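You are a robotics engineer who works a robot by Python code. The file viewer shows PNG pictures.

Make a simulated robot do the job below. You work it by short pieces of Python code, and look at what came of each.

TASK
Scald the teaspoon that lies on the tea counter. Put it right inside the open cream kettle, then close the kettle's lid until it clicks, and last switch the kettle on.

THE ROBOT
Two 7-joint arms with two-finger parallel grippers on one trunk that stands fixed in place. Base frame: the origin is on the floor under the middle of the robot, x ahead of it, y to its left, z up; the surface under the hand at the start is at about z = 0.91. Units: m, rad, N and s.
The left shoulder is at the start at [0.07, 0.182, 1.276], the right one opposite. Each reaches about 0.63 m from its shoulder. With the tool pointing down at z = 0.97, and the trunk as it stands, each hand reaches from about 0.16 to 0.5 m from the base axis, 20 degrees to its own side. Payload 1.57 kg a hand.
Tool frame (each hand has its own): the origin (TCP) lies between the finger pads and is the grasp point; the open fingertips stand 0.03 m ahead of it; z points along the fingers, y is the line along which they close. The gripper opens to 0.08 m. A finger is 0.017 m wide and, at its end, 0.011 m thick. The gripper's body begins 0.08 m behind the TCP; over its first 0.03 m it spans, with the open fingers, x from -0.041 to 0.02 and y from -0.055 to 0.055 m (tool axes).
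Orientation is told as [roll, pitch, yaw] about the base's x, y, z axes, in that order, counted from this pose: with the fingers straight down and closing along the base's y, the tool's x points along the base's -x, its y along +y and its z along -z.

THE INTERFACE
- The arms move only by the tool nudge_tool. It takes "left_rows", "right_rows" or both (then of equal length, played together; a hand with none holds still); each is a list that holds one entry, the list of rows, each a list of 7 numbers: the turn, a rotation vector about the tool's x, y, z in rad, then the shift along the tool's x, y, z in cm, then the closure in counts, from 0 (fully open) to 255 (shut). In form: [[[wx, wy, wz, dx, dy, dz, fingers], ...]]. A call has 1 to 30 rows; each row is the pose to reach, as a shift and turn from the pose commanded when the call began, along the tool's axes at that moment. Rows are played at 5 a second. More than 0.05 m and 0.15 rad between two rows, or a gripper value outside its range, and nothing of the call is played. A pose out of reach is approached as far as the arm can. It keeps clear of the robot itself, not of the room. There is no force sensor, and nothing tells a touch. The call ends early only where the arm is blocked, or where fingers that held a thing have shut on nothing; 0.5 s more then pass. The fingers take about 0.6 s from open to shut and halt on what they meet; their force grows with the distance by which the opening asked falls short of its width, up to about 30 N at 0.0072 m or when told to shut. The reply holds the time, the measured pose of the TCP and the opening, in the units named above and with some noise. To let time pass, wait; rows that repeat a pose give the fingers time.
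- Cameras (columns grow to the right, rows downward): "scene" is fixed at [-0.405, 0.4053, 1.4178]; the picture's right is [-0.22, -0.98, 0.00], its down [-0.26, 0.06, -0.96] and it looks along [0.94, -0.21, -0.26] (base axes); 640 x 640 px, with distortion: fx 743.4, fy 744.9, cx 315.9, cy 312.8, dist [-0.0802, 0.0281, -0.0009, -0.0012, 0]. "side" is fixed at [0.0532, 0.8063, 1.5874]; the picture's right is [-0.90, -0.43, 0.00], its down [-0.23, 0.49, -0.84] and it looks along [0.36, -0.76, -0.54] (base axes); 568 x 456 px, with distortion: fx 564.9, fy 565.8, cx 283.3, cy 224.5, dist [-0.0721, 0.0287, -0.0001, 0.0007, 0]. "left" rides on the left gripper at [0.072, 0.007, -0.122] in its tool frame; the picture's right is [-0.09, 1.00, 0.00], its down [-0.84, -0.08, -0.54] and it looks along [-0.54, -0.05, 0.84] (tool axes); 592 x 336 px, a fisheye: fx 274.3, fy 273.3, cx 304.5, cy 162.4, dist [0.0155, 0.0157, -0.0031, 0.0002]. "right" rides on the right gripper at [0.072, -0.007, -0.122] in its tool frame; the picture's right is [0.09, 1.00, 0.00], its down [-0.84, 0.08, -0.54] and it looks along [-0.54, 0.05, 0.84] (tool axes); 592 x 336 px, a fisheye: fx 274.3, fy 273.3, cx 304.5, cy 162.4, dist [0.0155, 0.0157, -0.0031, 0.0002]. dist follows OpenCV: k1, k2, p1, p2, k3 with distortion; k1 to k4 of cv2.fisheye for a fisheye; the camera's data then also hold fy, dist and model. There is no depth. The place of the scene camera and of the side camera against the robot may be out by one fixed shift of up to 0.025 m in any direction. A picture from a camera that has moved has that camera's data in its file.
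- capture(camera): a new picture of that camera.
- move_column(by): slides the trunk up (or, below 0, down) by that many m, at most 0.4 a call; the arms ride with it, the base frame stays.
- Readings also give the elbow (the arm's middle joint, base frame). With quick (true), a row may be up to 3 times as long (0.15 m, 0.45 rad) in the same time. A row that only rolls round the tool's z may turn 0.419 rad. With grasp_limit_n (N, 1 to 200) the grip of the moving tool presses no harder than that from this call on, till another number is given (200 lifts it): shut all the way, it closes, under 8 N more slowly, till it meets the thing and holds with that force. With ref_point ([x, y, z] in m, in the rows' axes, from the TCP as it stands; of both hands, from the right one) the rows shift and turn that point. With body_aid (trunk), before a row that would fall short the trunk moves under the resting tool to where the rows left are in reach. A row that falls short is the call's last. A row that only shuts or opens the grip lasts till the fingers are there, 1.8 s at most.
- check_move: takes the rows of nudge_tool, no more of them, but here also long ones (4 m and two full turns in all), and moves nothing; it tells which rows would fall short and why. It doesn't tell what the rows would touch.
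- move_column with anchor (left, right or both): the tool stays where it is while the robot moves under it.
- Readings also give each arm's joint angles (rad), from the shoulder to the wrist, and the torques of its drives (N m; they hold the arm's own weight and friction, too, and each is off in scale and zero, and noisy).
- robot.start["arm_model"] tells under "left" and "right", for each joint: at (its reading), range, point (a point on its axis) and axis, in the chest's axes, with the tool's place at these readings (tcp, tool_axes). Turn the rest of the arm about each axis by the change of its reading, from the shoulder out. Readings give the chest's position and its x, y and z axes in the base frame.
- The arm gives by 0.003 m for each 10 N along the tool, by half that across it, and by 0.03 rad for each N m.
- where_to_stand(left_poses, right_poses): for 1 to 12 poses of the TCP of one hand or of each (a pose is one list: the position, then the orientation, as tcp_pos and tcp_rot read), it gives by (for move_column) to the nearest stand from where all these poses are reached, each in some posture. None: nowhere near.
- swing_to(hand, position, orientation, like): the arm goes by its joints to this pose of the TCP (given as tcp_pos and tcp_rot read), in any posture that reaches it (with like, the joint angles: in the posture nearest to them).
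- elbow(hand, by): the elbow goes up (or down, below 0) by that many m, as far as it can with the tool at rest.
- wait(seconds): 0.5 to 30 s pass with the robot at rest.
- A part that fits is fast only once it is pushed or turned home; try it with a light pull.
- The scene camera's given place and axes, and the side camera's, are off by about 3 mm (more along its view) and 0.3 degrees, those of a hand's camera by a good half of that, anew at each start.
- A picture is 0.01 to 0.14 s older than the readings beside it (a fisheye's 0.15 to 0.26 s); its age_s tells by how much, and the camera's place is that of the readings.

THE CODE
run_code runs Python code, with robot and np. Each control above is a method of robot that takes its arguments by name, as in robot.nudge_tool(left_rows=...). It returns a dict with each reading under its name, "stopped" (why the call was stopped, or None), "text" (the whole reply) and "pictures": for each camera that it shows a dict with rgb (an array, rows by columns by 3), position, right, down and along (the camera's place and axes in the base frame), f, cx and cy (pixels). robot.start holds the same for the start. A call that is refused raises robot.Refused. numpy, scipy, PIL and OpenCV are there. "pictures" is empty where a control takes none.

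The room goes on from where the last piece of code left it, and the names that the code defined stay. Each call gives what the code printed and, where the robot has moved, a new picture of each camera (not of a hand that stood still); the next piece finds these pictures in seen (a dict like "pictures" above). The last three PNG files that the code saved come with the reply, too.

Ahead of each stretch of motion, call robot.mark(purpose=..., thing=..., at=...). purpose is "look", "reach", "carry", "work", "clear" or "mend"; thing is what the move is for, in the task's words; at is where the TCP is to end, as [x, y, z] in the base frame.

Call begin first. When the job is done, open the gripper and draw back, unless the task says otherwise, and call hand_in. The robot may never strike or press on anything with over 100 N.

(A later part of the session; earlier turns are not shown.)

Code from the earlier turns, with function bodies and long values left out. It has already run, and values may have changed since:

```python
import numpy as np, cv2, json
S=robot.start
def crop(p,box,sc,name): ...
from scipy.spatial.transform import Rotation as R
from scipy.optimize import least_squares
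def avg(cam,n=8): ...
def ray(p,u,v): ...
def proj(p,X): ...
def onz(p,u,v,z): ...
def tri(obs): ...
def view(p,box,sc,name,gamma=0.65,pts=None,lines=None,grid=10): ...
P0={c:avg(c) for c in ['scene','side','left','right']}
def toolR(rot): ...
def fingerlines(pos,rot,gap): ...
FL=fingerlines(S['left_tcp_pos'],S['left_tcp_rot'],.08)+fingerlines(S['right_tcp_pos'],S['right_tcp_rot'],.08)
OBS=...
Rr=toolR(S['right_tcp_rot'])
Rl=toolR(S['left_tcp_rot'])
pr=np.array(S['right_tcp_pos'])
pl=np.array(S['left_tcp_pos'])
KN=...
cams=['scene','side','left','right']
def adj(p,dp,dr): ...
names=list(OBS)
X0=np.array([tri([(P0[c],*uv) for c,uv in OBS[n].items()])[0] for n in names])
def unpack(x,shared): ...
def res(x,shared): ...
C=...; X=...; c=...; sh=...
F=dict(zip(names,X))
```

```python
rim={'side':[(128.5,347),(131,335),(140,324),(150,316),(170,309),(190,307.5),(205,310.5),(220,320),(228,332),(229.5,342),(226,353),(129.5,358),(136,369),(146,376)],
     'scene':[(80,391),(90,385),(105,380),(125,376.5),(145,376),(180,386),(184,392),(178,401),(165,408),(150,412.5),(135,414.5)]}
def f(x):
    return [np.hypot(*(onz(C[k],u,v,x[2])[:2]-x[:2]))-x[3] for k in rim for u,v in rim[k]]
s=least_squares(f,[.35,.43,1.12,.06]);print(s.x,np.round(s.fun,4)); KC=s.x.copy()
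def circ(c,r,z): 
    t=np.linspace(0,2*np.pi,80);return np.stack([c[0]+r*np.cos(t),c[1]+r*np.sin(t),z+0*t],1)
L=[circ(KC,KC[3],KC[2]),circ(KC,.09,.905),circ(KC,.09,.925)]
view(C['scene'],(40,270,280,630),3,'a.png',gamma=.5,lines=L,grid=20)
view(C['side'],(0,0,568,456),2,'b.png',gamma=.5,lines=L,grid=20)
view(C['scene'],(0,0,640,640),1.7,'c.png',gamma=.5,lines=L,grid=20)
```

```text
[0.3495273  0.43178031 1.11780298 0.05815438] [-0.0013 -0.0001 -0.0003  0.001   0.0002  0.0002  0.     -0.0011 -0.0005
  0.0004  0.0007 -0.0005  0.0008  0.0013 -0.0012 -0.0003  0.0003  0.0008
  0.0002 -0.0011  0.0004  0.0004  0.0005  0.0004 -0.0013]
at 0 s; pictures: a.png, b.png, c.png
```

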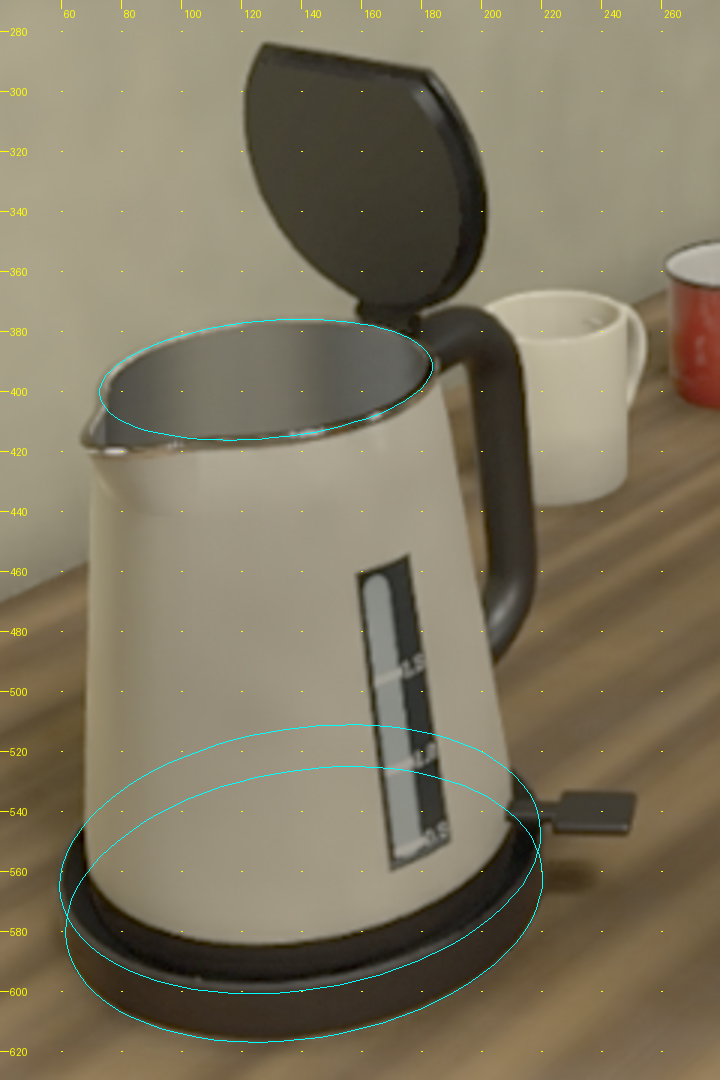

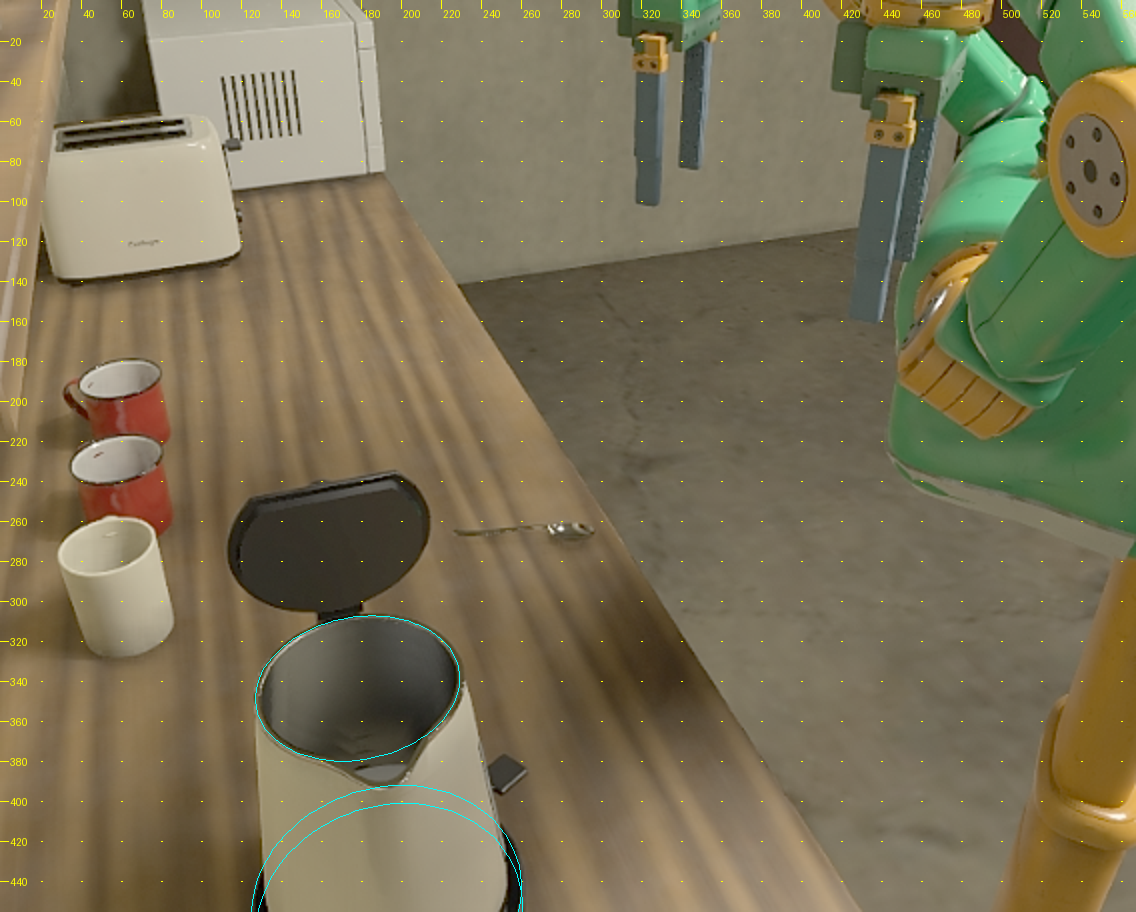

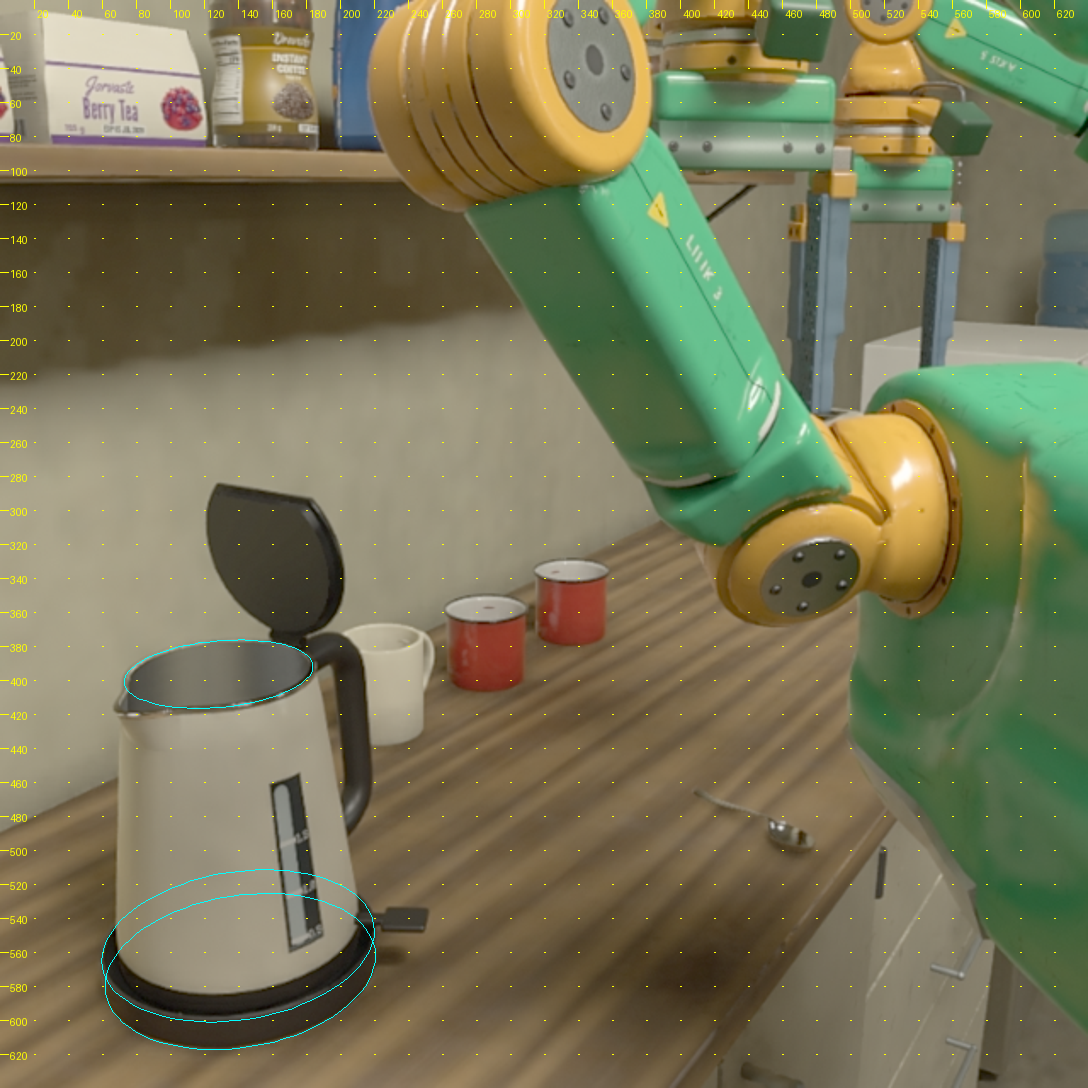

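```python
def plane(p,a,b):
    o,d1=ray(p,*a);_,d2=ray(p,*b);n=np.cross(d1,d2);n/=np.linalg.norm(n);return n,n@o
def line2(p1,p2):
    d=np.cross(p1[0],p2[0]);d/=np.linalg.norm(d)
    X=np.linalg.solve(np.array([p1[0],p2[0],d]),[p1[1],p2[1],d@[.35,.43,1]]);return X,d
for uv in [(192,88),(300,257),(428,454)]: print('edge',onz(C['side'],*uv,.905))
for uv in [(0,489),(60,463),(388,307)]: print('wall',onz(C['scene'],*uv,.905))
print('shelf bottom',line2(plane(C['scene'],(0,107),(230,107)),plane(C['side'],(33,20),(9,215))))
for uv in [(0,107),(230,107)]: print(ray(C['scene'],*uv))
print('white mug',tri([(C['scene'],225,374),(C['side'],54,272)]))
print('red mug',tri([(C['scene'],286,357),(C['side'],58,229)]))
print('red mug',tri([(C['scene'],336,335),(C['side'],60,189)]))
print('knob',tri([(C['right'],554,177),(C['side'],159,245)]))
kd=F['spout'][:2]-KC[:2];kd/=np.linalg.norm(kd);print('spout dir',kd,np.degrees(np.arctan2(kd[1],kd[0])))
a=F['lidA']-F['lidB'];print(np.degrees(np.arctan2(a[1],a[0])))
U=np.array([np.cos(np.radians(134.7)),np.sin(np.radians(134.7)),0]);V=np.array([U[1],-U[0],0]);Z=np.array([0,0,1.]);K0=np.array([KC[0],KC[1],0])
tok=lambda X:np.array([(X-K0)@U,(X-K0)@V,X[2]])
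fromk=lambda u,v,z:K0+u*U+v*V+z*Z
for n in F: print(n,tok(F[n]).round(4))
def onplane(p,uv,n,X0):
    o,d=ray(p,*uv);return o+d*((X0-o)@n)/(d@n)
for n,k,uv in [('knobtop','right',(553,177)),('knobbase','right',(560,172)),('handle','right',(497,153)),('handlelow','right',(464,125)),('handle top','scene',(195,380)),('handle','scene',(208,430))]:
    print(n,tok(onplane(C[k],uv,V,K0)).round(4))
```

```text
edge [ 1.16355279 -0.79797544  0.905     ]
edge [ 0.40656844 -0.04531734  0.905     ]
edge [0.06167644 0.29418339 0.905     ]
wall [0.57681635 0.62601838 0.905     ]
wall [0.64328788 0.55100622 0.905     ]
wall [ 1.40521154 -0.21343362  0.905     ]
shelf bottom (array([0.42215986, 0.50166595, 1.41638057]), array([ 0.70819785, -0.70601298, -0.00121612]))
(array([-0.4175785 ,  0.40251992,  1.41110064]), array([0.98574284, 0.1681306 , 0.00656945]))
(array([-0.4175785 ,  0.40251992,  1.41110064]), array([ 0.99349951, -0.11374389,  0.00458798]))
white mug (array([0.71257805, 0.29378581, 1.00032516]), [array([-0.6,  0.9]), array([ 0.1, -1. ])])
red mug (array([0.82671256, 0.17247664, 0.98257696]), [array([-0.5,  0.8]), array([ 0.1, -0.9])])
red mug (array([0.94017771, 0.05061811, 0.98198072]), [array([-0.4,  0.6]), array([ 0.1, -0.7])])
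knob (array([0.40312646, 0.37861873, 1.20219332]), [array([0. , 0.3]), array([0.3, 0.3])])
spout dir [-0.70886885  0.70534031] 135.14295648743132
44.3664745899016
sp_end [-0.3997 -0.146   0.9054]
sp_tip [-0.3433 -0.2759  0.9169]
sp_neck [-0.3609 -0.2308  0.9192]
lidA [-0.0469  0.0404  1.2255]
lidB [-0.0464 -0.041   1.2254]
gTL [ 0.0242 -0.0618  1.0669]
gTR [ 0.003  -0.0667  1.0676]
gBL [ 0.0282 -0.0731  0.9563]
gBR [ 0.0038 -0.0792  0.9573]
swFO [-0.0734 -0.104   0.945 ]
swNO [-0.0532 -0.1154  0.9453]
swNI [-0.0394 -0.0916  0.9452]
spout [ 7.9700e-02 -6.0000e-04  1.1179e+00]
hA [-0.0609  0.0134  1.1242]
hB [-0.0632 -0.0144  1.1234]
knobtop [-0.0766 -0.      1.2011]
knobbase [-0.0626 -0.      1.2016]
handle [-0.1152 -0.      1.0941]
handlelow [-0.1207  0.      0.9772]
handle top [-0.1056  0.      1.1016]
handle [-0.125   0.      1.0298]
at 0 s; pictures: none, as the robot has not moved
```

```python
from scipy.interpolate import CubicSpline, PchipInterpolator
from scipy.spatial.transform import Slerp, RotationSpline
np.set_printoptions(precision=4,suppress=True,linewidth=160)
AM=S['arm_model']['left']; CH=np.array(S['chest position']); CA=np.array(S['chest axes']).T
def fk(q,ch=None,side='left'):
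    A=S['arm_model'][side]; ch=CH if ch is None else np.array(ch)
    M=np.eye(3);t=np.zeros(3);pts=[];axs=[]
    for i in range(7):
        p=np.array(A['point'][i]);a=np.array(A['axis'][i]);a=a/np.linalg.norm(a)
        pts.append(CA@(M@p+t)+ch);axs.append(CA@M@a)
        Ri=R.from_rotvec(a*(q[i]-A['at'][i])).as_matrix()
        t=M@(p-Ri@p)+t;M=M@Ri
    return CA@(M@np.array(A['tcp'])+t)+ch, CA@M@np.array(A['tool_axes']).T, np.array(pts),np.array(axs)
print(fk(S['left_joint angles'])[:3])
def ori(yaw,tilt,roll=0):
    # fingers lean away toward azimuth yaw by tilt (deg); roll about tool z afterwards
    return R.from_euler('z',yaw,degrees=True).as_matrix()@R.from_euler('y',-tilt,degrees=True).as_matrix()@np.diag([-1,1,-1.])@R.from_euler('z',roll,degrees=True).as_matrix()
def rpy(Rm): return R.from_matrix(Rm@np.diag([-1,1,-1.])).as_euler('xyz')
lo,hi=np.array(AM['range']).T
def ik(p,Rm,q0,w=1e-3):
    def f(q):
        a,b,_,_=fk(q);return np.r_[(a-p)*10,R.from_matrix(b@Rm.T).as_rotvec(),w*(q-q0)]
    s=least_squares(f,np.clip(q0,lo+1e-3,hi-1e-3),bounds=(lo,hi));return s.x,np.linalg.norm(s.fun[:6])
CMD=[np.array(S['left_tcp_pos']),toolR(S['left_tcp_rot'])]
def torows(poses,cmd=None):
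    p0,R0=cmd or CMD
    return [[*map(float,R.from_matrix(R0.T@Rm).as_rotvec()),*map(float,R0.T@(p-p0)*100),float(g)] for p,Rm,g in poses]
def check(poses):
    r=robot.check_move(left_rows=[torows(poses)]);print(r['text']);return r
sd=F['sp_end']-F['sp_tip'];sd[2]=0;sd/=np.linalg.norm(sd);syaw=np.degrees(np.arctan2(sd[1],sd[0]));print(syaw)
for tilt in (40,50,55,60):
    Rg=ori(syaw,tilt);g=F['sp_neck']+sd*.03;g[2]=.907
    pg=g-Rg@[.0085,0,.03]
    q,e=ik(pg,Rg,np.array([1.,.5,1.,1.,0,.5,-1]));print(tilt,pg,q,e,fk(q)[2][3])
    r=check([(np.array([.27,.2,1.17]),ori(10,tilt*.4),0),(pg-Rg[:,2]*.06+[0,0,.02],Rg,0),(pg,Rg,0)])
print(r.keys())
```

```text
(array([0.1302, 0.1867, 1.34  ]), array([[-1.    , -0.0015, -0.0004],
       [-0.0015,  1.    ,  0.0013],
       [ 0.0004,  0.0013, -1.    ]]), array([[0.0702, 0.1308, 1.2764],
       [0.0702, 0.183 , 1.2764],
       [0.0485, 0.2247, 1.3222],
       [0.0097, 0.3108, 1.4444],
       [0.0462, 0.2777, 1.4917],
       [0.1303, 0.1865, 1.55  ],
       [0.1303, 0.1865, 1.495 ]]))
21.263368293089048
40 [0.4554 0.0192 0.9354] [ 0.3968 -0.4014 -0.4966  1.1098  2.4168  1.2684 -2.0976] 3.786548903440503e-06 [0.1645 0.088  1.1023]
left hand would fall short: row 2, 3 (row 2: joint 4 at its end (1 is at the shoulder); short by 0.298 m and 0.471 rad; another posture of the arm reaches the last pose; with body_aid the robot looks for a place from which the rows are in reach)
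50 [0.451  0.0175 0.9328] [ 0.2955 -0.4014 -0.5673  1.0817  2.1771  1.1588 -1.9163] 4.501420168211223e-06 [0.1455 0.0867 1.094 ]
left hand would fall short: row 1, 2, 3 (row 1: joint 4 at its end (1 is at the shoulder); short by 0.043 m and 0.07 rad; another posture of the arm reaches the last pose; with body_aid the robot looks for a place from which the rows are in reach)
55 [0.449  0.0167 0.9312] [ 0.267  -0.4014 -0.5996  1.0275  2.0462  1.117  -1.791 ] 5.063350092904086e-06 [0.1398 0.0862 1.092 ]
left hand would fall short: row 1, 2, 3 (row 1: joint 4 at its end (1 is at the shoulder); short by 0.052 m and 0.105 rad; another posture of the arm reaches the last pose; with body_aid the robot looks for a place from which the rows are in reach)
60 [0.4471 0.0159 0.9294] [ 0.2592 -0.4014 -0.6375  0.9417  1.9171  1.0965 -1.6397] 6.317343555273797e-06 [0.1378 0.0855 1.0916]
left hand would fall short: row 1, 2, 3 (row 1: joint 4 at its end (1 is at the shoulder); short by 0.061 m and 0.122 rad; another posture of the arm reaches the last pose; with body_aid the robot looks for a place from which the rows are in reach)
dict_keys(['stopped', 'text', 'left hand would fall short', 'pictures'])
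at 0 s; pictures: scene, side
```

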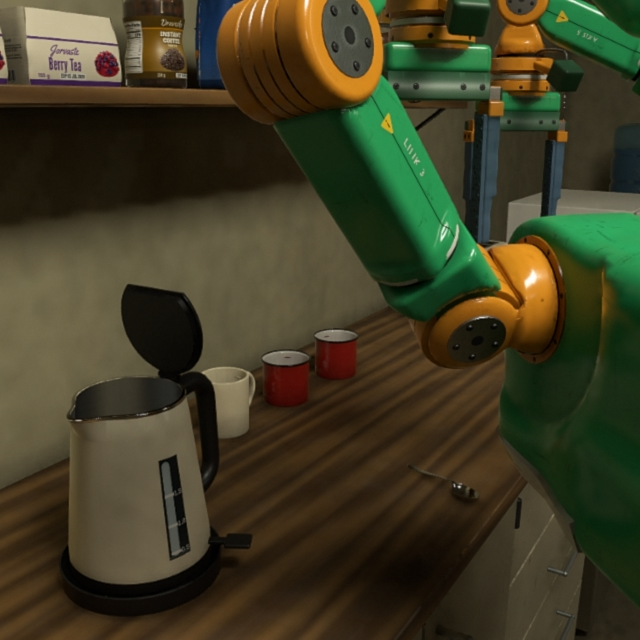

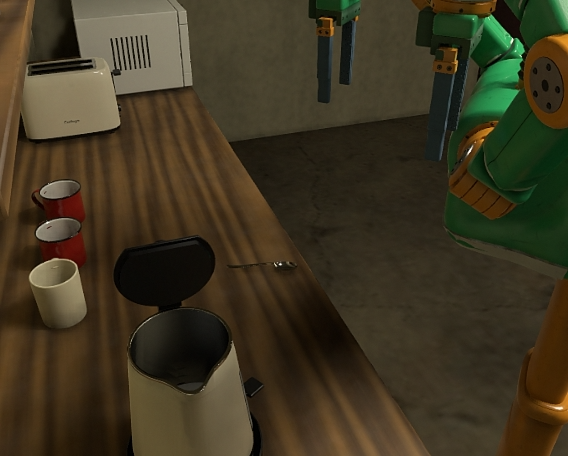

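```python
rng=np.random.default_rng(0)
def jac(q,ch=None):
    p,M,pts,axs=fk(q,ch);return p,M,np.vstack([np.cross(axs,p-pts).T,axs.T]),pts
def ikf(p,Rm,q,it=60,ch=None,m=0.0):
    q=np.array(q,float);W=np.array([4,4,4,1,1,1.])
    for i in range(it):
        a,b,J,_=jac(q,ch);e=np.r_[p-a,R.from_matrix(Rm@b.T).as_rotvec()]*W;J=J*W[:,None]
        if np.linalg.norm(e)<1e-4:break
        free=np.ones(7,bool)
        for k in range(3):
            Jf=J*free;dq=Jf.T@np.linalg.solve(Jf@Jf.T+1e-3*np.eye(6),e)
            bad=((q<=lo+m+1e-9)&(dq<0))|((q>=hi-m-1e-9)&(dq>0))
            if not bad.any():break
            free&=~bad
        dq*=min(1,.5/(np.abs(dq).max()+1e-9));q=np.clip(q+dq,lo+m,hi-m)
    return q,np.linalg.norm(e)
def allik(p,Rm,n=60,ch=None):
    out=[]
    for i in range(n):
        q,e=ikf(p,Rm,rng.uniform(lo,hi),40,ch)
        if e<1e-3 and all(np.linalg.norm(q-o)>.6 for o in out): out.append(q)
    out.sort(key=lambda q:(q[5]>0,q[2]))
    for q in out: print('   ',q.round(2),'elbow',fk(q,ch)[2][3].round(3),'margin %.2f'%np.minimum(q-lo,hi-q).min())
    return out
Rg=ori(syaw,50);pg=g-Rg@[.0085,0,.03]
print('grasp');allik(pg,Rg)
for yaw in (-45,0,45):
    print('in',yaw);allik(fromk(.01,0,1.06),ori(yaw,0),40)
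```

```text
grasp
    [ 1.37 -0.4  -2.56  1.08  0.95 -1.17  2.4 ] elbow [0.259 0.088 1.219] margin 0.00
    [ 1.19 -0.22 -2.17  1.08  0.58 -1.36  2.2 ] elbow [0.26  0.118 1.186] margin 0.19
    [ 0.86 -0.11 -1.61  1.08  0.04 -1.47  1.84] elbow [0.232 0.138 1.136] margin 0.29
    [ 0.51 -0.2  -1.01  1.08 -0.54 -1.37  1.46] elbow [0.183 0.121 1.098] margin 0.20
    [ 0.3  -0.4  -0.57  1.08 -0.96 -1.16  1.23] elbow [0.146 0.087 1.094] margin 0.00
    [ 1.37 -0.4  -2.56  1.08 -2.19  1.17 -0.74] elbow [0.26  0.088 1.219] margin 0.00
    [ 1.12 -0.17 -2.04  1.08 -2.69  1.4  -1.02] elbow [0.256 0.126 1.175] margin 0.18
    [ 0.63 -0.14 -1.24  1.08  2.82  1.43 -1.54] elbow [0.203 0.132 1.109] margin 0.05
    [ 0.3  -0.4  -0.57  1.08  2.18  1.16 -1.92] elbow [0.145 0.087 1.094] margin 0.00
in -45
    [ 2.21  1.21 -2.56  1.18  1.92 -1.31 -0.96] elbow [0.153 0.383 1.315] margin 0.00
    [ 0.87  1.2  -0.56  1.18  1.22 -1.79 -0.97] elbow [0.151 0.383 1.233] margin 0.21
    [-0.81  2.03  0.3   1.18  2.11 -1.2  -1.02] elbow [0.16  0.376 1.332] margin 0.34
    [-1.06  1.88  0.8   1.19  1.82 -1.38 -0.94] elbow [0.149 0.386 1.303] margin 0.09
    [ 1.24  0.25  1.15  1.18 -1.06 -1.89 -2.07] elbow [0.268 0.257 1.218] margin 0.12
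    [ 1.68  0.2   1.76  1.18 -1.75 -1.42 -2.15] elbow [0.279 0.248 1.296] margin 0.59
    [ 1.43  1.32 -1.42  1.18 -1.61  1.58  2.22] elbow [0.146 0.389 1.269] margin 0.43
    [ 0.84  1.18 -0.5   1.18 -1.96  1.81  2.17] elbow [0.152 0.381 1.23 ] margin 0.19
    [-0.84  2.46 -0.38  1.19 -0.15  0.94  1.69] elbow [0.206 0.327 1.371] margin 0.11
    [-0.77  2.25 -0.09  1.19 -0.62  1.03  1.94] elbow [0.181 0.354 1.359] margin 0.31
    [-0.86  1.98  0.43  1.19 -1.13  1.26  2.15] elbow [0.156 0.38  1.324] margin 0.29
    [1.25 0.24 1.17 1.19 2.06 1.87 1.06] elbow [0.27  0.256 1.22 ] margin 0.14
    [1.53 0.19 1.55 1.19 1.62 1.58 0.98] elbow [0.281 0.246 1.268] margin 0.42
    [2.02 0.35 2.24 1.19 0.77 1.08 1.19] elbow [0.255 0.274 1.351] margin 0.32
in 0
    [ 2.21  1.21 -2.56  1.18  1.93 -1.31 -0.18] elbow [0.153 0.383 1.315] margin 0.00
    [ 1.24  1.3  -1.15  1.18  1.45 -1.63 -0.14] elbow [0.146 0.388 1.26 ] margin 0.37
    [ 0.83  1.17 -0.47  1.18  1.16 -1.82 -0.19] elbow [0.153 0.381 1.228] margin 0.18
    [-0.77  2.24 -0.06  1.18  2.5  -1.04 -0.4 ] elbow [0.179 0.356 1.357] margin 0.33
    [-0.85  1.99  0.4   1.18  2.03 -1.25 -0.21] elbow [0.157 0.379 1.325] margin 0.30
    [ 1.19  0.28  1.08  1.18 -0.97 -1.93 -1.25] elbow [0.264 0.261 1.21 ] margin 0.07
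    [ 1.67  0.2   1.74  1.18 -1.73 -1.44 -1.36] elbow [0.279 0.248 1.294] margin 0.57
    [ 2.21  1.21 -2.55  1.18 -1.22  1.31  2.96] elbow [0.152 0.383 1.314] margin 0.01
    [ 0.93  1.23 -0.67  1.18 -1.87  1.76  2.97] elbow [0.149 0.384 1.239] margin 0.03
    [1.24 0.25 1.15 1.18 2.09 1.89 1.86] elbow [0.268 0.257 1.218] margin 0.12
    [1.58 0.19 1.61 1.18 1.55 1.53 1.77] elbow [0.281 0.246 1.277] margin 0.47
    [1.84 0.24 1.97 1.18 1.14 1.26 1.83] elbow [0.272 0.256 1.322] margin 0.60
    [2.09 0.41 2.35 1.18 0.59 1.02 2.06] elbow [0.246 0.284 1.36 ] margin 0.21
in 45
    [ 2.16  1.23 -2.47  1.18  1.88 -1.34  0.62] elbow [0.151 0.384 1.31 ] margin 0.10
    [ 1.3   1.31 -1.22  1.18  1.48 -1.62  0.65] elbow [0.146 0.389 1.263] margin 0.39
    [-0.78  2.32 -0.18  1.18  2.66 -0.99  0.3 ] elbow [0.188 0.346 1.364] margin 0.20
    [-0.79  2.07  0.21  1.18  2.18 -1.16  0.53] elbow [0.163 0.372 1.338] margin 0.36
    [-1.15  1.86  0.95  1.18  1.76 -1.42  0.64] elbow [0.148 0.387 1.297] margin 0.00
    [ 1.3   0.23  1.23  1.18 -1.16 -1.83 -0.53] elbow [0.272 0.253 1.228] margin 0.18
    [ 1.89  0.27  2.04  1.18 -2.1  -1.21 -0.49] elbow [0.268 0.26  1.331] margin 0.52
    [ 2.2   1.21 -2.54  1.18 -1.23  1.32 -2.53] elbow [0.152 0.383 1.314] margin 0.02
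    [ 1.53  1.32 -1.54  1.18 -1.58  1.55 -2.49] elbow [0.146 0.389 1.274] margin 0.45
    [ 0.97  1.25 -0.74  1.18 -1.84  1.74 -2.52] elbow [0.149 0.385 1.243] margin 0.27
    [-0.79  2.07  0.23  1.18 -0.98  1.17 -2.61] elbow [0.163 0.373 1.337] margin 0.36
    [-1.15  1.86  0.95  1.18 -1.38  1.42 -2.51] elbow [0.148 0.387 1.297] margin 0.00
    [1.56 0.19 1.59 1.18 1.57 1.55 2.56] elbow [0.281 0.246 1.274] margin 0.45
at 0 s; pictures: none, as the robot has not moved
```

```python
o,d=ray(C['side'],192,381.7)
for z in np.arange(.93,1.03,.01):
    X=o+d*(z-o[2])/d[2];print(round(z,2),round(np.linalg.norm(X[:2]-KC[:2]),4),round(.056+(1.118-z)/(1.118-.956)*.0205,4))
q0=np.array(S['left_joint angles'])
Rg=ori(syaw,52);pg=g-Rg@[.0085,0,.03]
ppre=pg+[0,0,.05]-sd*.02
for seed in ([1.19,-.22,-2.17,1.08,-2.56,1.36,-.94],[1.19,-.22,-2.17,1.08,.58,-1.36,2.2]):
    qp,e=ikf(ppre,Rg,seed);print(qp,e,ppre)
    for t in np.linspace(0,1,11):
        p,M,pts,_=fk(q0+(qp-q0)*t);l=CMD[0]+(ppre-CMD[0])*np.clip((p-CMD[0])@(ppre-CMD[0])/np.sum((ppre-CMD[0])**2),0,1)
        print(round(t,1),p,M[:,2],'wrist',pts[5],'elb',pts[3],round(np.linalg.norm(p-l),3))
```

```text
0.93 0.1066 0.0798
0.94 0.0976 0.0785
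0.95 0.0886 0.0773
0.96 0.0796 0.076
0.97 0.0706 0.0747
0.98 0.0616 0.0735
0.99 0.0527 0.0722
1.0 0.0438 0.0709
1.01 0.035 0.0697
1.02 0.0263 0.0684
[ 1.3307 -0.184  -2.1097  1.3792 -2.5128  1.5753 -0.8833] 8.83544478322859e-06 [0.4315 0.0099 0.9822]
0.0 [0.1302 0.1867 1.34  ] [-0.0004  0.0013 -1.    ] wrist [0.1303 0.1865 1.55  ] elb [0.0097 0.3108 1.4444] 0.002
0.1 [0.1774 0.2353 1.3291] [ 0.0969 -0.2255 -0.9694] wrist [0.157  0.2826 1.5327] elb [0.02   0.3558 1.4022] 0.065
0.2 [0.2228 0.2758 1.2886] [ 0.1229 -0.3814 -0.9162] wrist [0.197 0.356 1.481] elb [0.0424 0.3869 1.3532] 0.123
0.3 [0.2647 0.2916 1.2236] [ 0.0731 -0.4705 -0.8794] wrist [0.2494 0.3905 1.4083] elb [0.0761 0.4009 1.3033] 0.162
0.4 [0.2981 0.2769 1.1478] [-0.0388 -0.4872 -0.8725] wrist [0.3063 0.3793 1.331 ] elb [0.1176 0.3967 1.2583] 0.174
0.5 [0.3189 0.2394 1.0751] [-0.1732 -0.412  -0.8946] wrist [0.3553 0.326  1.2629] elb [0.1625 0.3749 1.2228] 0.166
0.6 [0.3294 0.1941 1.0146] [-0.2612 -0.2341 -0.9365] wrist [0.3843 0.2434 1.2112] elb [0.2053 0.3382 1.1996] 0.151
0.7 [0.3394 0.1529 0.9711] [-0.2224  0.0174 -0.9748] wrist [0.3862 0.1494 1.1758] elb [0.2408 0.2903 1.1892] 0.139
0.8 [0.3606 0.1162 0.9484] [-0.0077  0.2593 -0.9658] wrist [0.3622 0.0619 1.1512] elb [0.2652 0.2357 1.1903] 0.12
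0.9 [0.3955 0.0731 0.9513] [ 0.3528  0.3781 -0.8559] wrist [ 0.3215 -0.0063  1.1311] elb [0.2761 0.1791 1.2001] 0.076
1.0 [0.4315 0.0099 0.9822] [ 0.7344  0.2858 -0.6157] wrist [ 0.2774 -0.0501  1.1115] elb [0.2727 0.1243 1.2151] 0.0
[ 1.3295 -0.1839 -2.109   1.3785  0.6276 -1.5756  2.2576] 8.765323392997353e-06 [0.4315 0.0099 0.9822]
0.0 [0.1302 0.1867 1.34  ] [-0.0004  0.0013 -1.    ] wrist [0.1303 0.1865 1.55  ] elb [0.0097 0.3108 1.4444] 0.002
0.1 [0.1846 0.1537 1.3692] [ 0.1315 -0.6138 -0.7784] wrist [0.157  0.2826 1.5327] elb [0.02   0.3558 1.4022] 0.065
0.2 [0.2512 0.1614 1.4236] [ 0.2584 -0.9265 -0.2734] wrist [0.197 0.356 1.481] elb [0.0425 0.3869 1.3532] 0.147
0.3 [0.3356 0.2039 1.451 ] [ 0.4108 -0.8888  0.2029] wrist [0.2494 0.3905 1.4083] elb [0.0761 0.4009 1.3033] 0.23
0.4 [0.4344 0.2377 1.4184] [ 0.6099 -0.6746  0.4158] wrist [0.3063 0.3794 1.331 ] elb [0.1176 0.3967 1.2583] 0.298
0.5 [0.5239 0.2202 1.3296] [ 0.8027 -0.5047  0.3177] wrist [0.3553 0.3261 1.2628] elb [0.1625 0.3749 1.2228] 0.319
0.6 [0.5706 0.1467 1.2132] [ 0.8873 -0.4612  0.0103] wrist [0.3843 0.2435 1.2111] elb [0.2052 0.3382 1.1995] 0.273
0.7 [0.5581 0.0555 1.1001] [ 0.8185 -0.4481 -0.3596] wrist [0.3862 0.1495 1.1756] elb [0.2408 0.2903 1.1891] 0.177
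0.8 [ 0.5053 -0.0045  1.0125] [ 0.6813 -0.317  -0.6599] wrist [0.3623 0.0619 1.1511] elb [0.2651 0.2357 1.1902] 0.081
0.9 [ 0.4539 -0.0127  0.9681] [ 0.6307 -0.0311 -0.7754] wrist [ 0.3215 -0.0063  1.131 ] elb [0.276  0.1791 1.1999] 0.035
1.0 [0.4315 0.0099 0.9822] [ 0.7344  0.2858 -0.6157] wrist [ 0.2773 -0.0502  1.1115] elb [0.2726 0.1244 1.2148] 0.0
at 0 s; pictures: none, as the robot has not moved
```

```python
HU,HZ=-.062,1.122
def segd(P,a,b):
    t=np.clip((P-a)@(b-a)/((b-a)@(b-a)),0,1);return np.linalg.norm(P-(a+t[:,None]*(b-a)),axis=1)
def obst(P,lidang=81.5):
    k=np.stack([(P-K0)@U,(P-K0)@V,P[:,2]],1);r=np.hypot(k[:,0],k[:,1]);D={}
    D['body']=segd(np.stack([r,k[:,2]],1),np.array([.058,1.118]),np.array([.083,.925]))-.002
    D['spout']=segd(k,np.array([.07,0,1.112]),np.array([.055,0,1.09]))-.012
    D['handle']=np.minimum(segd(k,np.array([-.12,0,1.095]),np.array([-.127,0,.98])),segd(k,np.array([-.12,0,1.1]),np.array([-.06,0,1.1])))-.012
    a=np.radians(lidang);s=(k[:,0]-HU)*np.cos(a)+(k[:,2]-HZ)*np.sin(a);n=-(k[:,0]-HU)*np.sin(a)+(k[:,2]-HZ)*np.cos(a)
    e=np.maximum(np.maximum(np.hypot(s-.062,k[:,1])-.057,s-.105),0);D['lid']=np.hypot(e,np.maximum(abs(n)-.01,0))
    D['shelf']=np.hypot(np.maximum(.1-k[:,1],0),np.maximum(1.414-k[:,2],0))
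    D['counter']=np.hypot(np.maximum((.36-P[:,0]-P[:,1])/1.414,0),np.maximum(P[:,2]-.905,0))
    D['rhand']=segd(P,np.array([.33,.012,1.33]),np.array([.33,.012,1.52]))-.06
    return D
def spheres(q,gap=.08,ch=None):
    p,M,pts,_=fk(q,ch);P=[];r=[]
    for a,b,rad in ((pts[1],pts[3],.045),(pts[3],pts[5],.04),(pts[5],p-M[:,2]*.13,.035)):
        for t in np.linspace(0,1,6):P.append(a+(b-a)*t);r.append(rad)
    hw=max(.044,gap/2+.015)
    for x in (-.041,.02):
        for y in (-hw,0,hw):
            for z in (-.08,-.105,-.13):P.append(p+M@[x,y,z]);r.append(0)
    P.append(p+M@[.075,.007,-.135]);r.append(.028)
    for s in(1,-1):
        for z in np.linspace(-.07,.021,6):P.append(p+M@[0,s*(gap/2+.006),z]);r.append(.01)
    return np.array(P),np.array(r)
def clear(qs,gap=.08,lidang=81.5,ch=None):
    out={}
    for q in qs:
        P,r=spheres(q,gap,ch)
        for k,d in obst(P,lidang).items():out[k]=round(float(min(out.get(k,9),(d-r).min())),3)
    return out
def dev(qs):
    P=np.array([fk(q)[0] for q in qs]);return round(segd(P,P[0],P[-1]).max(),3),round(min(P[0,2],P[-1,2])-P[:,2].min(),3)
for pm,t,yw in [((.33,.12,1.10),30,10),((.33,.10,1.08),30,21),((.30,.14,1.12),20,15),((.36,.08,1.05),40,21),((.36,.10,1.08),40,15),((.38,.06,1.03),45,21),((.27,.15,1.15),15,10)]:
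    for q3 in (-2.2,-1.7,-1.2):
        qp,e=ikf(np.array(pm),ori(yw,t),[.9-(q3+1.6)*.7,.3,q3,2.,-2.4,1.7,-1.3])
        qs=[q0+(qp-q0)*s for s in np.linspace(0,1,25)]
        print(pm,t,qp.round(2),round(e,3),dev(qs),clear(qs))
```

```text
(0.33, 0.12, 1.1) 30 [ 1.73  0.67 -1.69  2.5  -1.99  1.68 -1.15] 0.0 (np.float64(0.117), np.float64(0.0)) {'body': 0.12, 'spout': 0.167, 'handle': 0.165, 'lid': 0.088, 'shelf': 0.234, 'counter': 0.167, 'rhand': 0.043}
(0.33, 0.12, 1.1) 30 [ 1.35  0.65 -1.33  2.5  -2.1   1.96 -1.3 ] 0.0 (np.float64(0.138), np.float64(0.001)) {'body': 0.099, 'spout': 0.147, 'handle': 0.147, 'lid': 0.071, 'shelf': 0.234, 'counter': 0.164, 'rhand': 0.045}
(0.33, 0.12, 1.1) 30 [ 1.38  0.66 -1.35  2.5  -2.09  1.94 -1.29] 0.0 (np.float64(0.137), np.float64(0.001)) {'body': 0.1, 'spout': 0.148, 'handle': 0.148, 'lid': 0.072, 'shelf': 0.234, 'counter': 0.164, 'rhand': 0.045}
(0.33, 0.1, 1.08) 30 [ 1.59  0.46 -1.66  2.36 -2.03  1.83 -0.91] 0.0 (np.float64(0.125), np.float64(0.0)) {'body': 0.118, 'spout': 0.153, 'handle': 0.166, 'lid': 0.075, 'shelf': 0.217, 'counter': 0.147, 'rhand': 0.018}
(0.33, 0.1, 1.08) 30 [ 1.39  0.46 -1.49  2.36 -2.12  1.99 -1.01] 0.0 (np.float64(0.14), np.float64(0.001)) {'body': 0.104, 'spout': 0.144, 'handle': 0.156, 'lid': 0.07, 'shelf': 0.216, 'counter': 0.143, 'rhand': 0.021}
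(0.33, 0.1, 1.08) 30 [ 1.4   0.46 -1.5   2.36 -2.12  1.99 -1.01] 0.0 (np.float64(0.139), np.float64(0.001)) {'body': 0.105, 'spout': 0.145, 'handle': 0.157, 'lid': 0.07, 'shelf': 0.216, 'counter': 0.143, 'rhand': 0.021}
(0.3, 0.14, 1.12) 20 [ 1.8   0.8  -1.55  2.49 -1.65  1.69 -1.2 ] 0.0 (np.float64(0.093), np.float64(0.0)) {'body': 0.145, 'spout': 0.177, 'handle': 0.19, 'lid': 0.108, 'shelf': 0.231, 'counter': 0.185, 'rhand': 0.046}
(0.3, 0.14, 1.12) 20 [ 1.39  0.73 -1.13  2.49 -1.74  2.01 -1.24] 0.0 (np.float64(0.112), np.float64(0.0)) {'body': 0.117, 'spout': 0.152, 'handle': 0.168, 'lid': 0.074, 'shelf': 0.243, 'counter': 0.185, 'rhand': 0.046}
(0.3, 0.14, 1.12) 20 [ 1.39  0.73 -1.13  2.49 -1.74  2.   -1.24] 0.0 (np.float64(0.112), np.float64(0.0)) {'body': 0.118, 'spout': 0.153, 'handle': 0.169, 'lid': 0.075, 'shelf': 0.243, 'counter': 0.185, 'rhand': 0.046}
(0.36, 0.08, 1.05) 40 [ 1.48  0.29 -1.83  2.19 -2.33  1.86 -0.87] 0.0 (np.float64(0.148), np.float64(0.003)) {'body': 0.095, 'spout': 0.144, 'handle': 0.137, 'lid': 0.065, 'shelf': 0.198, 'counter': 0.11, 'rhand': 0.021}
(0.36, 0.08, 1.05) 40 [ 1.29  0.32 -1.66  2.19 -2.47  2.   -1.03] 0.0 (np.float64(0.168), np.float64(0.008)) {'body': 0.082, 'spout': 0.138, 'handle': 0.123, 'lid': 0.056, 'shelf': 0.197, 'counter': 0.102, 'rhand': 0.03}
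(0.36, 0.08, 1.05) 40 [ 1.37  0.31 -1.73  2.19 -2.41  1.95 -0.96] 0.0 (np.float64(0.16), np.float64(0.006)) {'body': 0.087, 'spout': 0.14, 'handle': 0.129, 'lid': 0.06, 'shelf': 0.197, 'counter': 0.106, 'rhand': 0.026}
(0.36, 0.1, 1.08) 40 [ 1.61  0.45 -1.8   2.36 -2.27  1.8  -0.98] 0.0 (np.float64(0.14), np.float64(0.002)) {'body': 0.106, 'spout': 0.153, 'handle': 0.149, 'lid': 0.074, 'shelf': 0.215, 'counter': 0.144, 'rhand': 0.028}
(0.36, 0.1, 1.08) 40 [ 1.32  0.48 -1.54  2.36 -2.43  2.   -1.18] 0.0 (np.float64(0.165), np.float64(0.008)) {'body': 0.081, 'spout': 0.142, 'handle': 0.134, 'lid': 0.062, 'shelf': 0.214, 'counter': 0.134, 'rhand': 0.034}
(0.36, 0.1, 1.08) 40 [ 1.41  0.48 -1.62  2.36 -2.38  1.94 -1.12] 0.0 (np.float64(0.158), np.float64(0.006)) {'body': 0.089, 'spout': 0.144, 'handle': 0.139, 'lid': 0.065, 'shelf': 0.214, 'counter': 0.137, 'rhand': 0.032}
(0.38, 0.06, 1.03) 45 [ 1.41  0.16 -1.9   2.   -2.47  1.85 -0.88] 0.0 (np.float64(0.161), np.float64(0.01)) {'body': 0.078, 'spout': 0.14, 'handle': 0.114, 'lid': 0.048, 'shelf': 0.182, 'counter': 0.082, 'rhand': 0.032}
(0.38, 0.06, 1.03) 45 [ 1.21  0.21 -1.72  2.   -2.65  1.96 -1.07] 0.0 (np.float64(0.186), np.float64(0.016)) {'body': 0.06, 'spout': 0.125, 'handle': 0.098, 'lid': 0.038, 'shelf': 0.181, 'counter': 0.072, 'rhand': 0.044}
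(0.38, 0.06, 1.03) 45 [ 1.18  0.21 -1.69  2.   -2.68  1.98 -1.1 ] 0.0 (np.float64(0.19), np.float64(0.017)) {'body': 0.058, 'spout': 0.123, 'handle': 0.095, 'lid': 0.036, 'shelf': 0.181, 'counter': 0.071, 'rhand': 0.046}
(0.27, 0.15, 1.15) 15 [ 1.93  0.91 -1.44  2.51 -1.36  1.69 -1.36] 0.008 (np.float64(0.076), np.float64(0.0)) {'body': 0.167, 'spout': 0.192, 'handle': 0.204, 'lid': 0.128, 'shelf': 0.229, 'counter': 0.215, 'rhand': 0.044}
(0.27, 0.15, 1.15) 15 [ 1.5   0.8  -0.99  2.51 -1.41  2.   -1.3 ] 0.008 (np.float64(0.091), np.float64(0.0)) {'body': 0.135, 'spout': 0.163, 'handle': 0.187, 'lid': 0.087, 'shelf': 0.244, 'counter': 0.215, 'rhand': 0.044}
(0.27, 0.15, 1.15) 15 [ 1.51  0.8  -0.99  2.51 -1.41  2.   -1.3 ] 0.008 (np.float64(0.091), np.float64(0.0)) {'body': 0.135, 'spout': 0.164, 'handle': 0.188, 'lid': 0.088, 'shelf': 0.244, 'counter': 0.215, 'rhand': 0.044}
at 0 s; pictures: none, as the robot has not moved
```

```python
pm=np.array([.358,.10,1.055]);Rm_=ori(14,38)
qp,e=ikf(pm,Rm_,[1.58,.45,-1.85,2.3,-2.27,1.75,-.98]);qs=[q0+(qp-q0)*s for s in np.linspace(0,1,25)]
cl=clear(qs);print(qp,e,dev(qs),cl)
assert cl['lid']>.06 and e<1e-3
robot.mark(purpose='reach',thing='teaspoon',at=[float(x) for x in pg])
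r=robot.swing_to(hand='left',position=pm.tolist(),orientation=rpy(Rm_).tolist(),like=qp.tolist());print(r['text'])
CMD=[pm.copy(),Rm_.copy()];LAST=r
```

```text
[ 1.5693  0.4596 -1.8787  2.3368 -2.3397  1.7261 -0.9777] 8.839894250099698e-06 (np.float64(0.142), np.float64(0.0)) {'body': 0.097, 'spout': 0.15, 'handle': 0.14, 'lid': 0.068, 'shelf': 0.21, 'counter': 0.122, 'rhand': 0.038}
time: 4.1
left_tcp_pos: [0.357, 0.1015, 1.0557]
left_tcp_rot: [0.003, -0.66, 0.244]
left_finger_gap: 0.08
left_joint angles: [1.573, 0.459, -1.876, 2.349, -2.332, 1.737, -0.97]
left_joint torques: [5.66, -0.14, 3.0, 0.22, -0.37, 0.32, 0.01]
left_elbow: [0.2734, 0.2604, 1.268]
right_tcp_pos: [0.331, 0.0111, 1.3124]
right_tcp_rot: [-0.003, 0.004, -0.002]
right_finger_gap: 0.0799
right_joint angles: [2.342, -0.112, -1.581, 0.799, -0.909, 2.007, -2.084]
right_joint torques: [5.23, 1.55, 1.16, -1.75, -0.01, -0.02, 0.02]
right_elbow: [0.224, -0.1377, 1.4273]
trunk travel left (down, up): [-0.914, 0.026]
chest position: [0.003, 0.0003, 1.2761]
chest axes: [[1.0, 0.0, -0.0026], [0.0, 1.0, -0.0007], [0.0026, 0.0007, 1.0]]
at 4 s; pictures: scene, left, side
```

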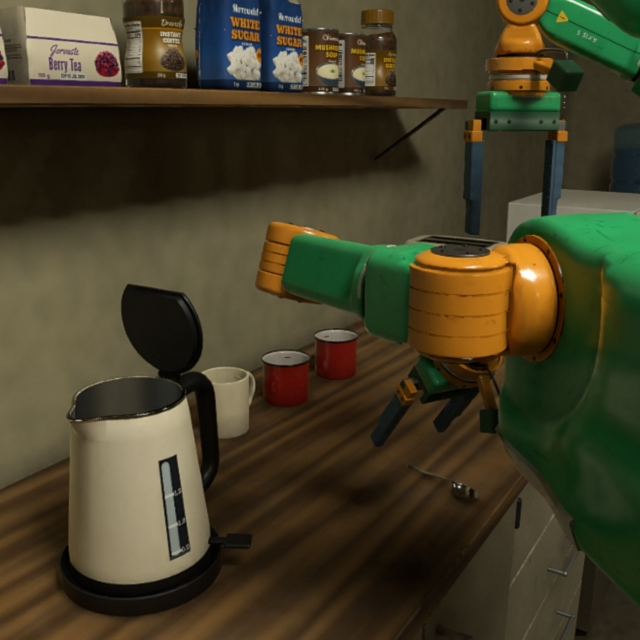

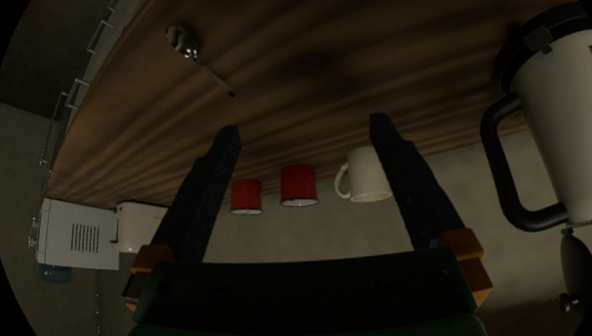

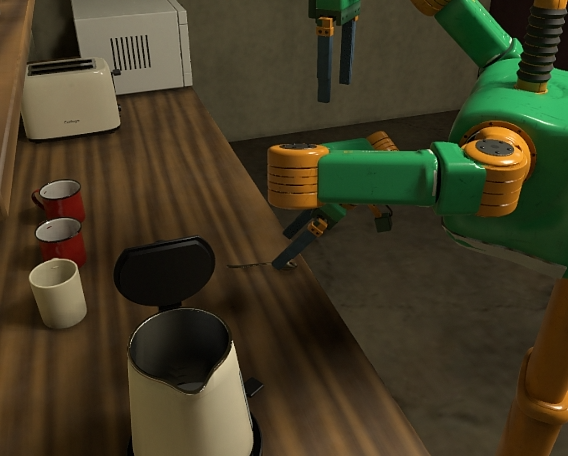

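```python
def fix(p,k):
    i=cams.index(k)
    if i<2: return adj(p,c[i,:3]+sh[0],c[i,3:])
    return p
def snap(cs=('scene','side','left'),n=8): return {k:fix(avg(k,n),k) for k in cs}
P1=snap();R1=r
pts=np.array(list(F.values()))
FL=fingerlines(np.array(r['left_tcp_pos']),r['left_tcp_rot'],.08)
view(P1['left'],(150,15,260,160),7,'a.png',gamma=.45,pts=pts,lines=FL)
view(P1['left'],(350,0,592,336),3,'b.png',gamma=.45,pts=pts,lines=FL,grid=20)
view(P1['scene'],(360,340,520,510),6,'c.png',gamma=.5,pts=pts,lines=FL)
```

```text
at 4 s; pictures: a.png, b.png, c.png
```

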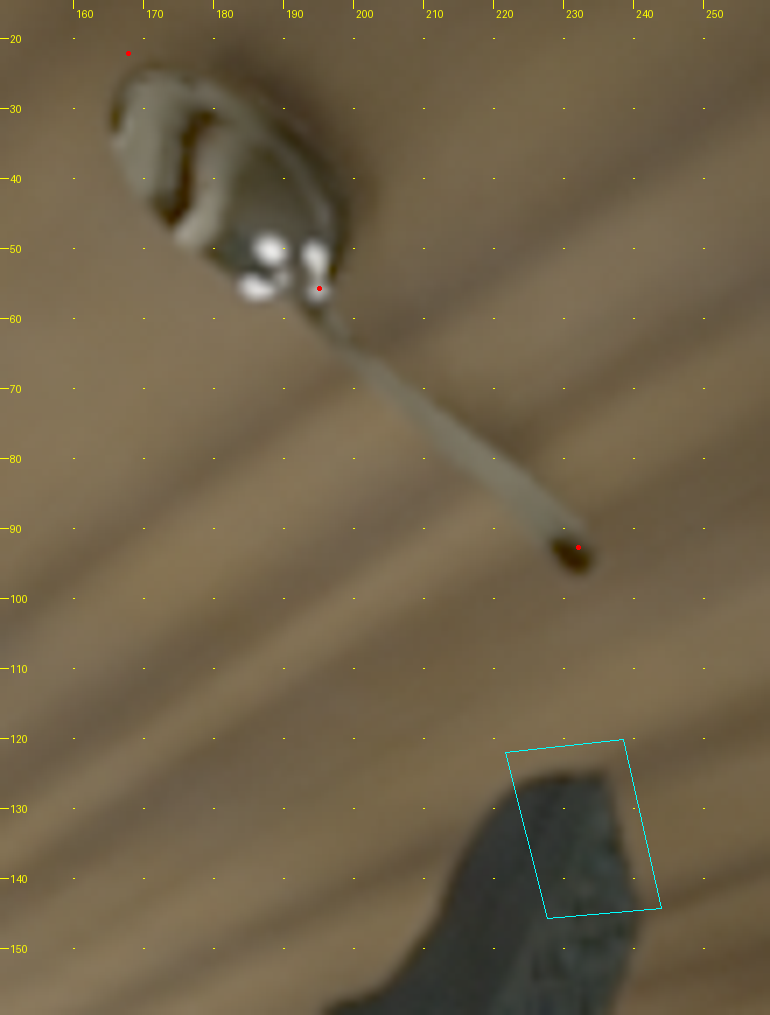

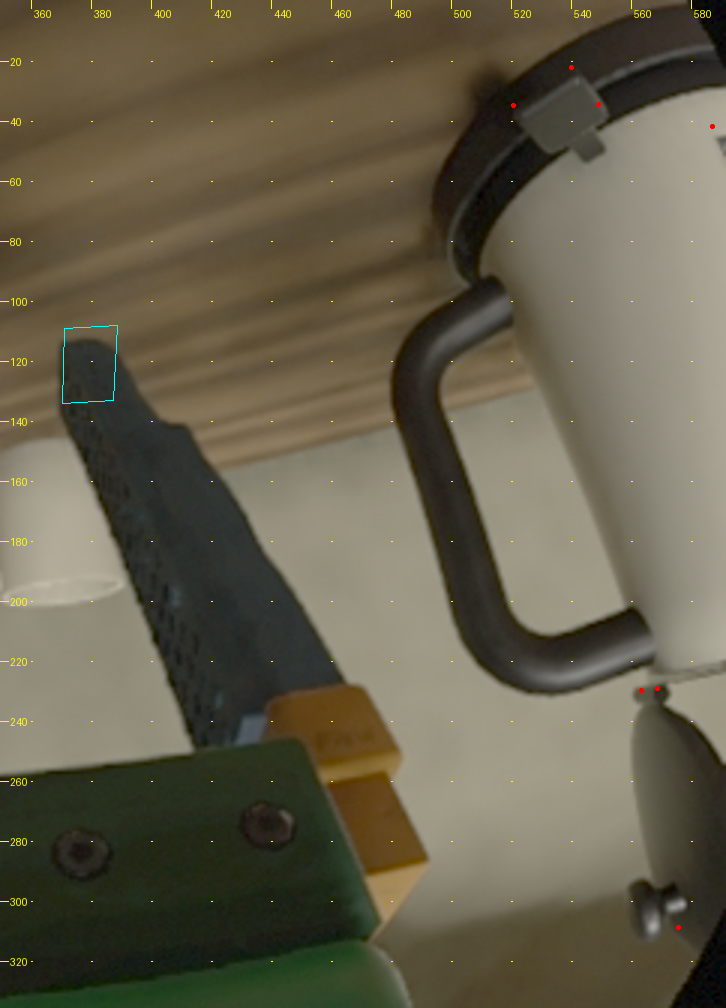

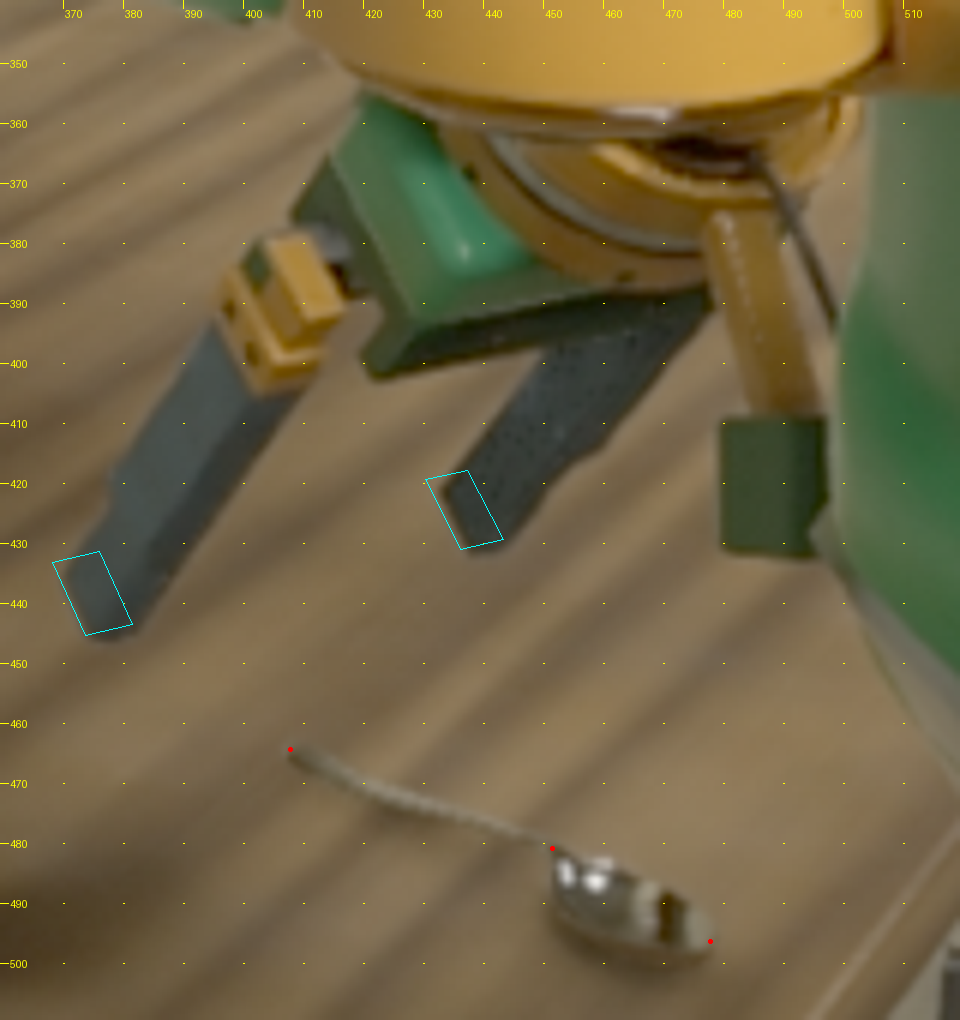

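```python
GR=0.
def cnt(gap): return 255*(1-gap/.08)
def path(wps,n,ease=True,cmd=None,g0=None):
    # smooth path from the commanded pose through waypoints (pos,R,closure)
    p0,R0=cmd or CMD
    W=[(p0,R0,GR if g0 is None else g0)]+list(wps)
    P=np.array([w[0] for w in W]);rv=np.array([R.from_matrix(R0.T@w[1]).as_rotvec() for w in W]);G=np.array([w[2] for w in W])
    s=np.r_[0,np.cumsum(np.sqrt(np.linalg.norm(np.diff(P,axis=0),axis=1)**2+(.2*np.linalg.norm(np.diff(rv,axis=0),axis=1))**2)+1e-6)];s/=s[-1]
    t=np.arange(1,n+1)/n
    if ease:
        tt=np.linspace(0,1,400);a=min(.5,2.5/n);vel=np.minimum(1,np.minimum(tt,1-tt)/a);cu=np.cumsum(vel);t=np.interp(t,tt,cu/cu[-1])
    fp=PchipInterpolator(s,P);fr=PchipInterpolator(s,rv)
    return [(fp(x),R0@R.from_rotvec(fr(x)).as_matrix(),float(np.interp(x,s,G))) for x in t]
def play(poses,**kw):
    global CMD,GR,LAST
    r=robot.nudge_tool(left_rows=[torows(poses)],**kw);LAST=r
    CMD=[np.array(poses[-1][0]),np.array(poses[-1][1])];GR=poses[-1][2]
    print('\n'.join(l for l in r['text'].split('\n') if not l.startswith('right_')))
    print('stopped',r['stopped'],'err',np.array(r['left_tcp_pos'])-CMD[0],R.from_matrix(toolR(r['left_tcp_rot'])@CMD[1].T).as_rotvec())
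    return r
def simq(poses,q=None):
    q=np.array(LAST['left_joint angles']) if q is None else q;qs=[]
    for p,M,_ in poses:
        q,e=ikf(p,M,q,m=.05);qs.append(q)
        if e>2e-3:print('ik err',p,e)
    return qs
Rg=ori(syaw,52);g=F['sp_neck']+sd*.026;g[2]=.908;pg=g-Rg@[.0085,0,.03]
ppre=pg+[0,0,.028]-sd*.004
ps=path([(ppre+[-.015,.006,.028],ori(syaw,50),cnt(.04)),(ppre,Rg,cnt(.034))],9)
qs=simq(ps);print(qs[-1],clear(qs))
rc=check(ps)
if not rc.get('left hand would fall short'):
    robot.mark(purpose='reach',thing='teaspoon',at=pg.tolist());r=play(ps)
else: print(rc)
```

```text
[ 1.2263 -0.1699 -2.0823  1.2519 -2.6156  1.5127 -0.948 ] {'body': 0.154, 'spout': 0.22, 'handle': 0.186, 'lid': 0.094, 'shelf': 0.267, 'counter': 0.033, 'rhand': 0.051}
every row is in reach
time: 6.8
left_tcp_pos: [0.4425, 0.0138, 0.9607]
left_tcp_rot: [-0.001, -0.906, 0.368]
left_finger_gap: 0.0345
left_joint angles: [1.26, -0.178, -2.133, 1.279, -2.573, 1.503, -0.902]
left_joint torques: [6.57, -0.39, 2.27, -0.06, -0.52, 0.37, -0.01]
left_elbow: [0.2679, 0.1285, 1.201]
left joints allow a turn about the tool's z of: [2.269, -4.014]
trunk travel left (down, up): [-0.914, 0.026]
chest position: [0.002, 0.0001, 1.2771]
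chest axes: [[1.0, 0.0, -0.0028], [0.0, 1.0, 0.0001], [0.0028, -0.0001, 1.0]]
stopped None err [-0.0002 -0.0004 -0.0005] [-0.0011  0.0012 -0.0039]
at 7 s; pictures: scene, left, side
```

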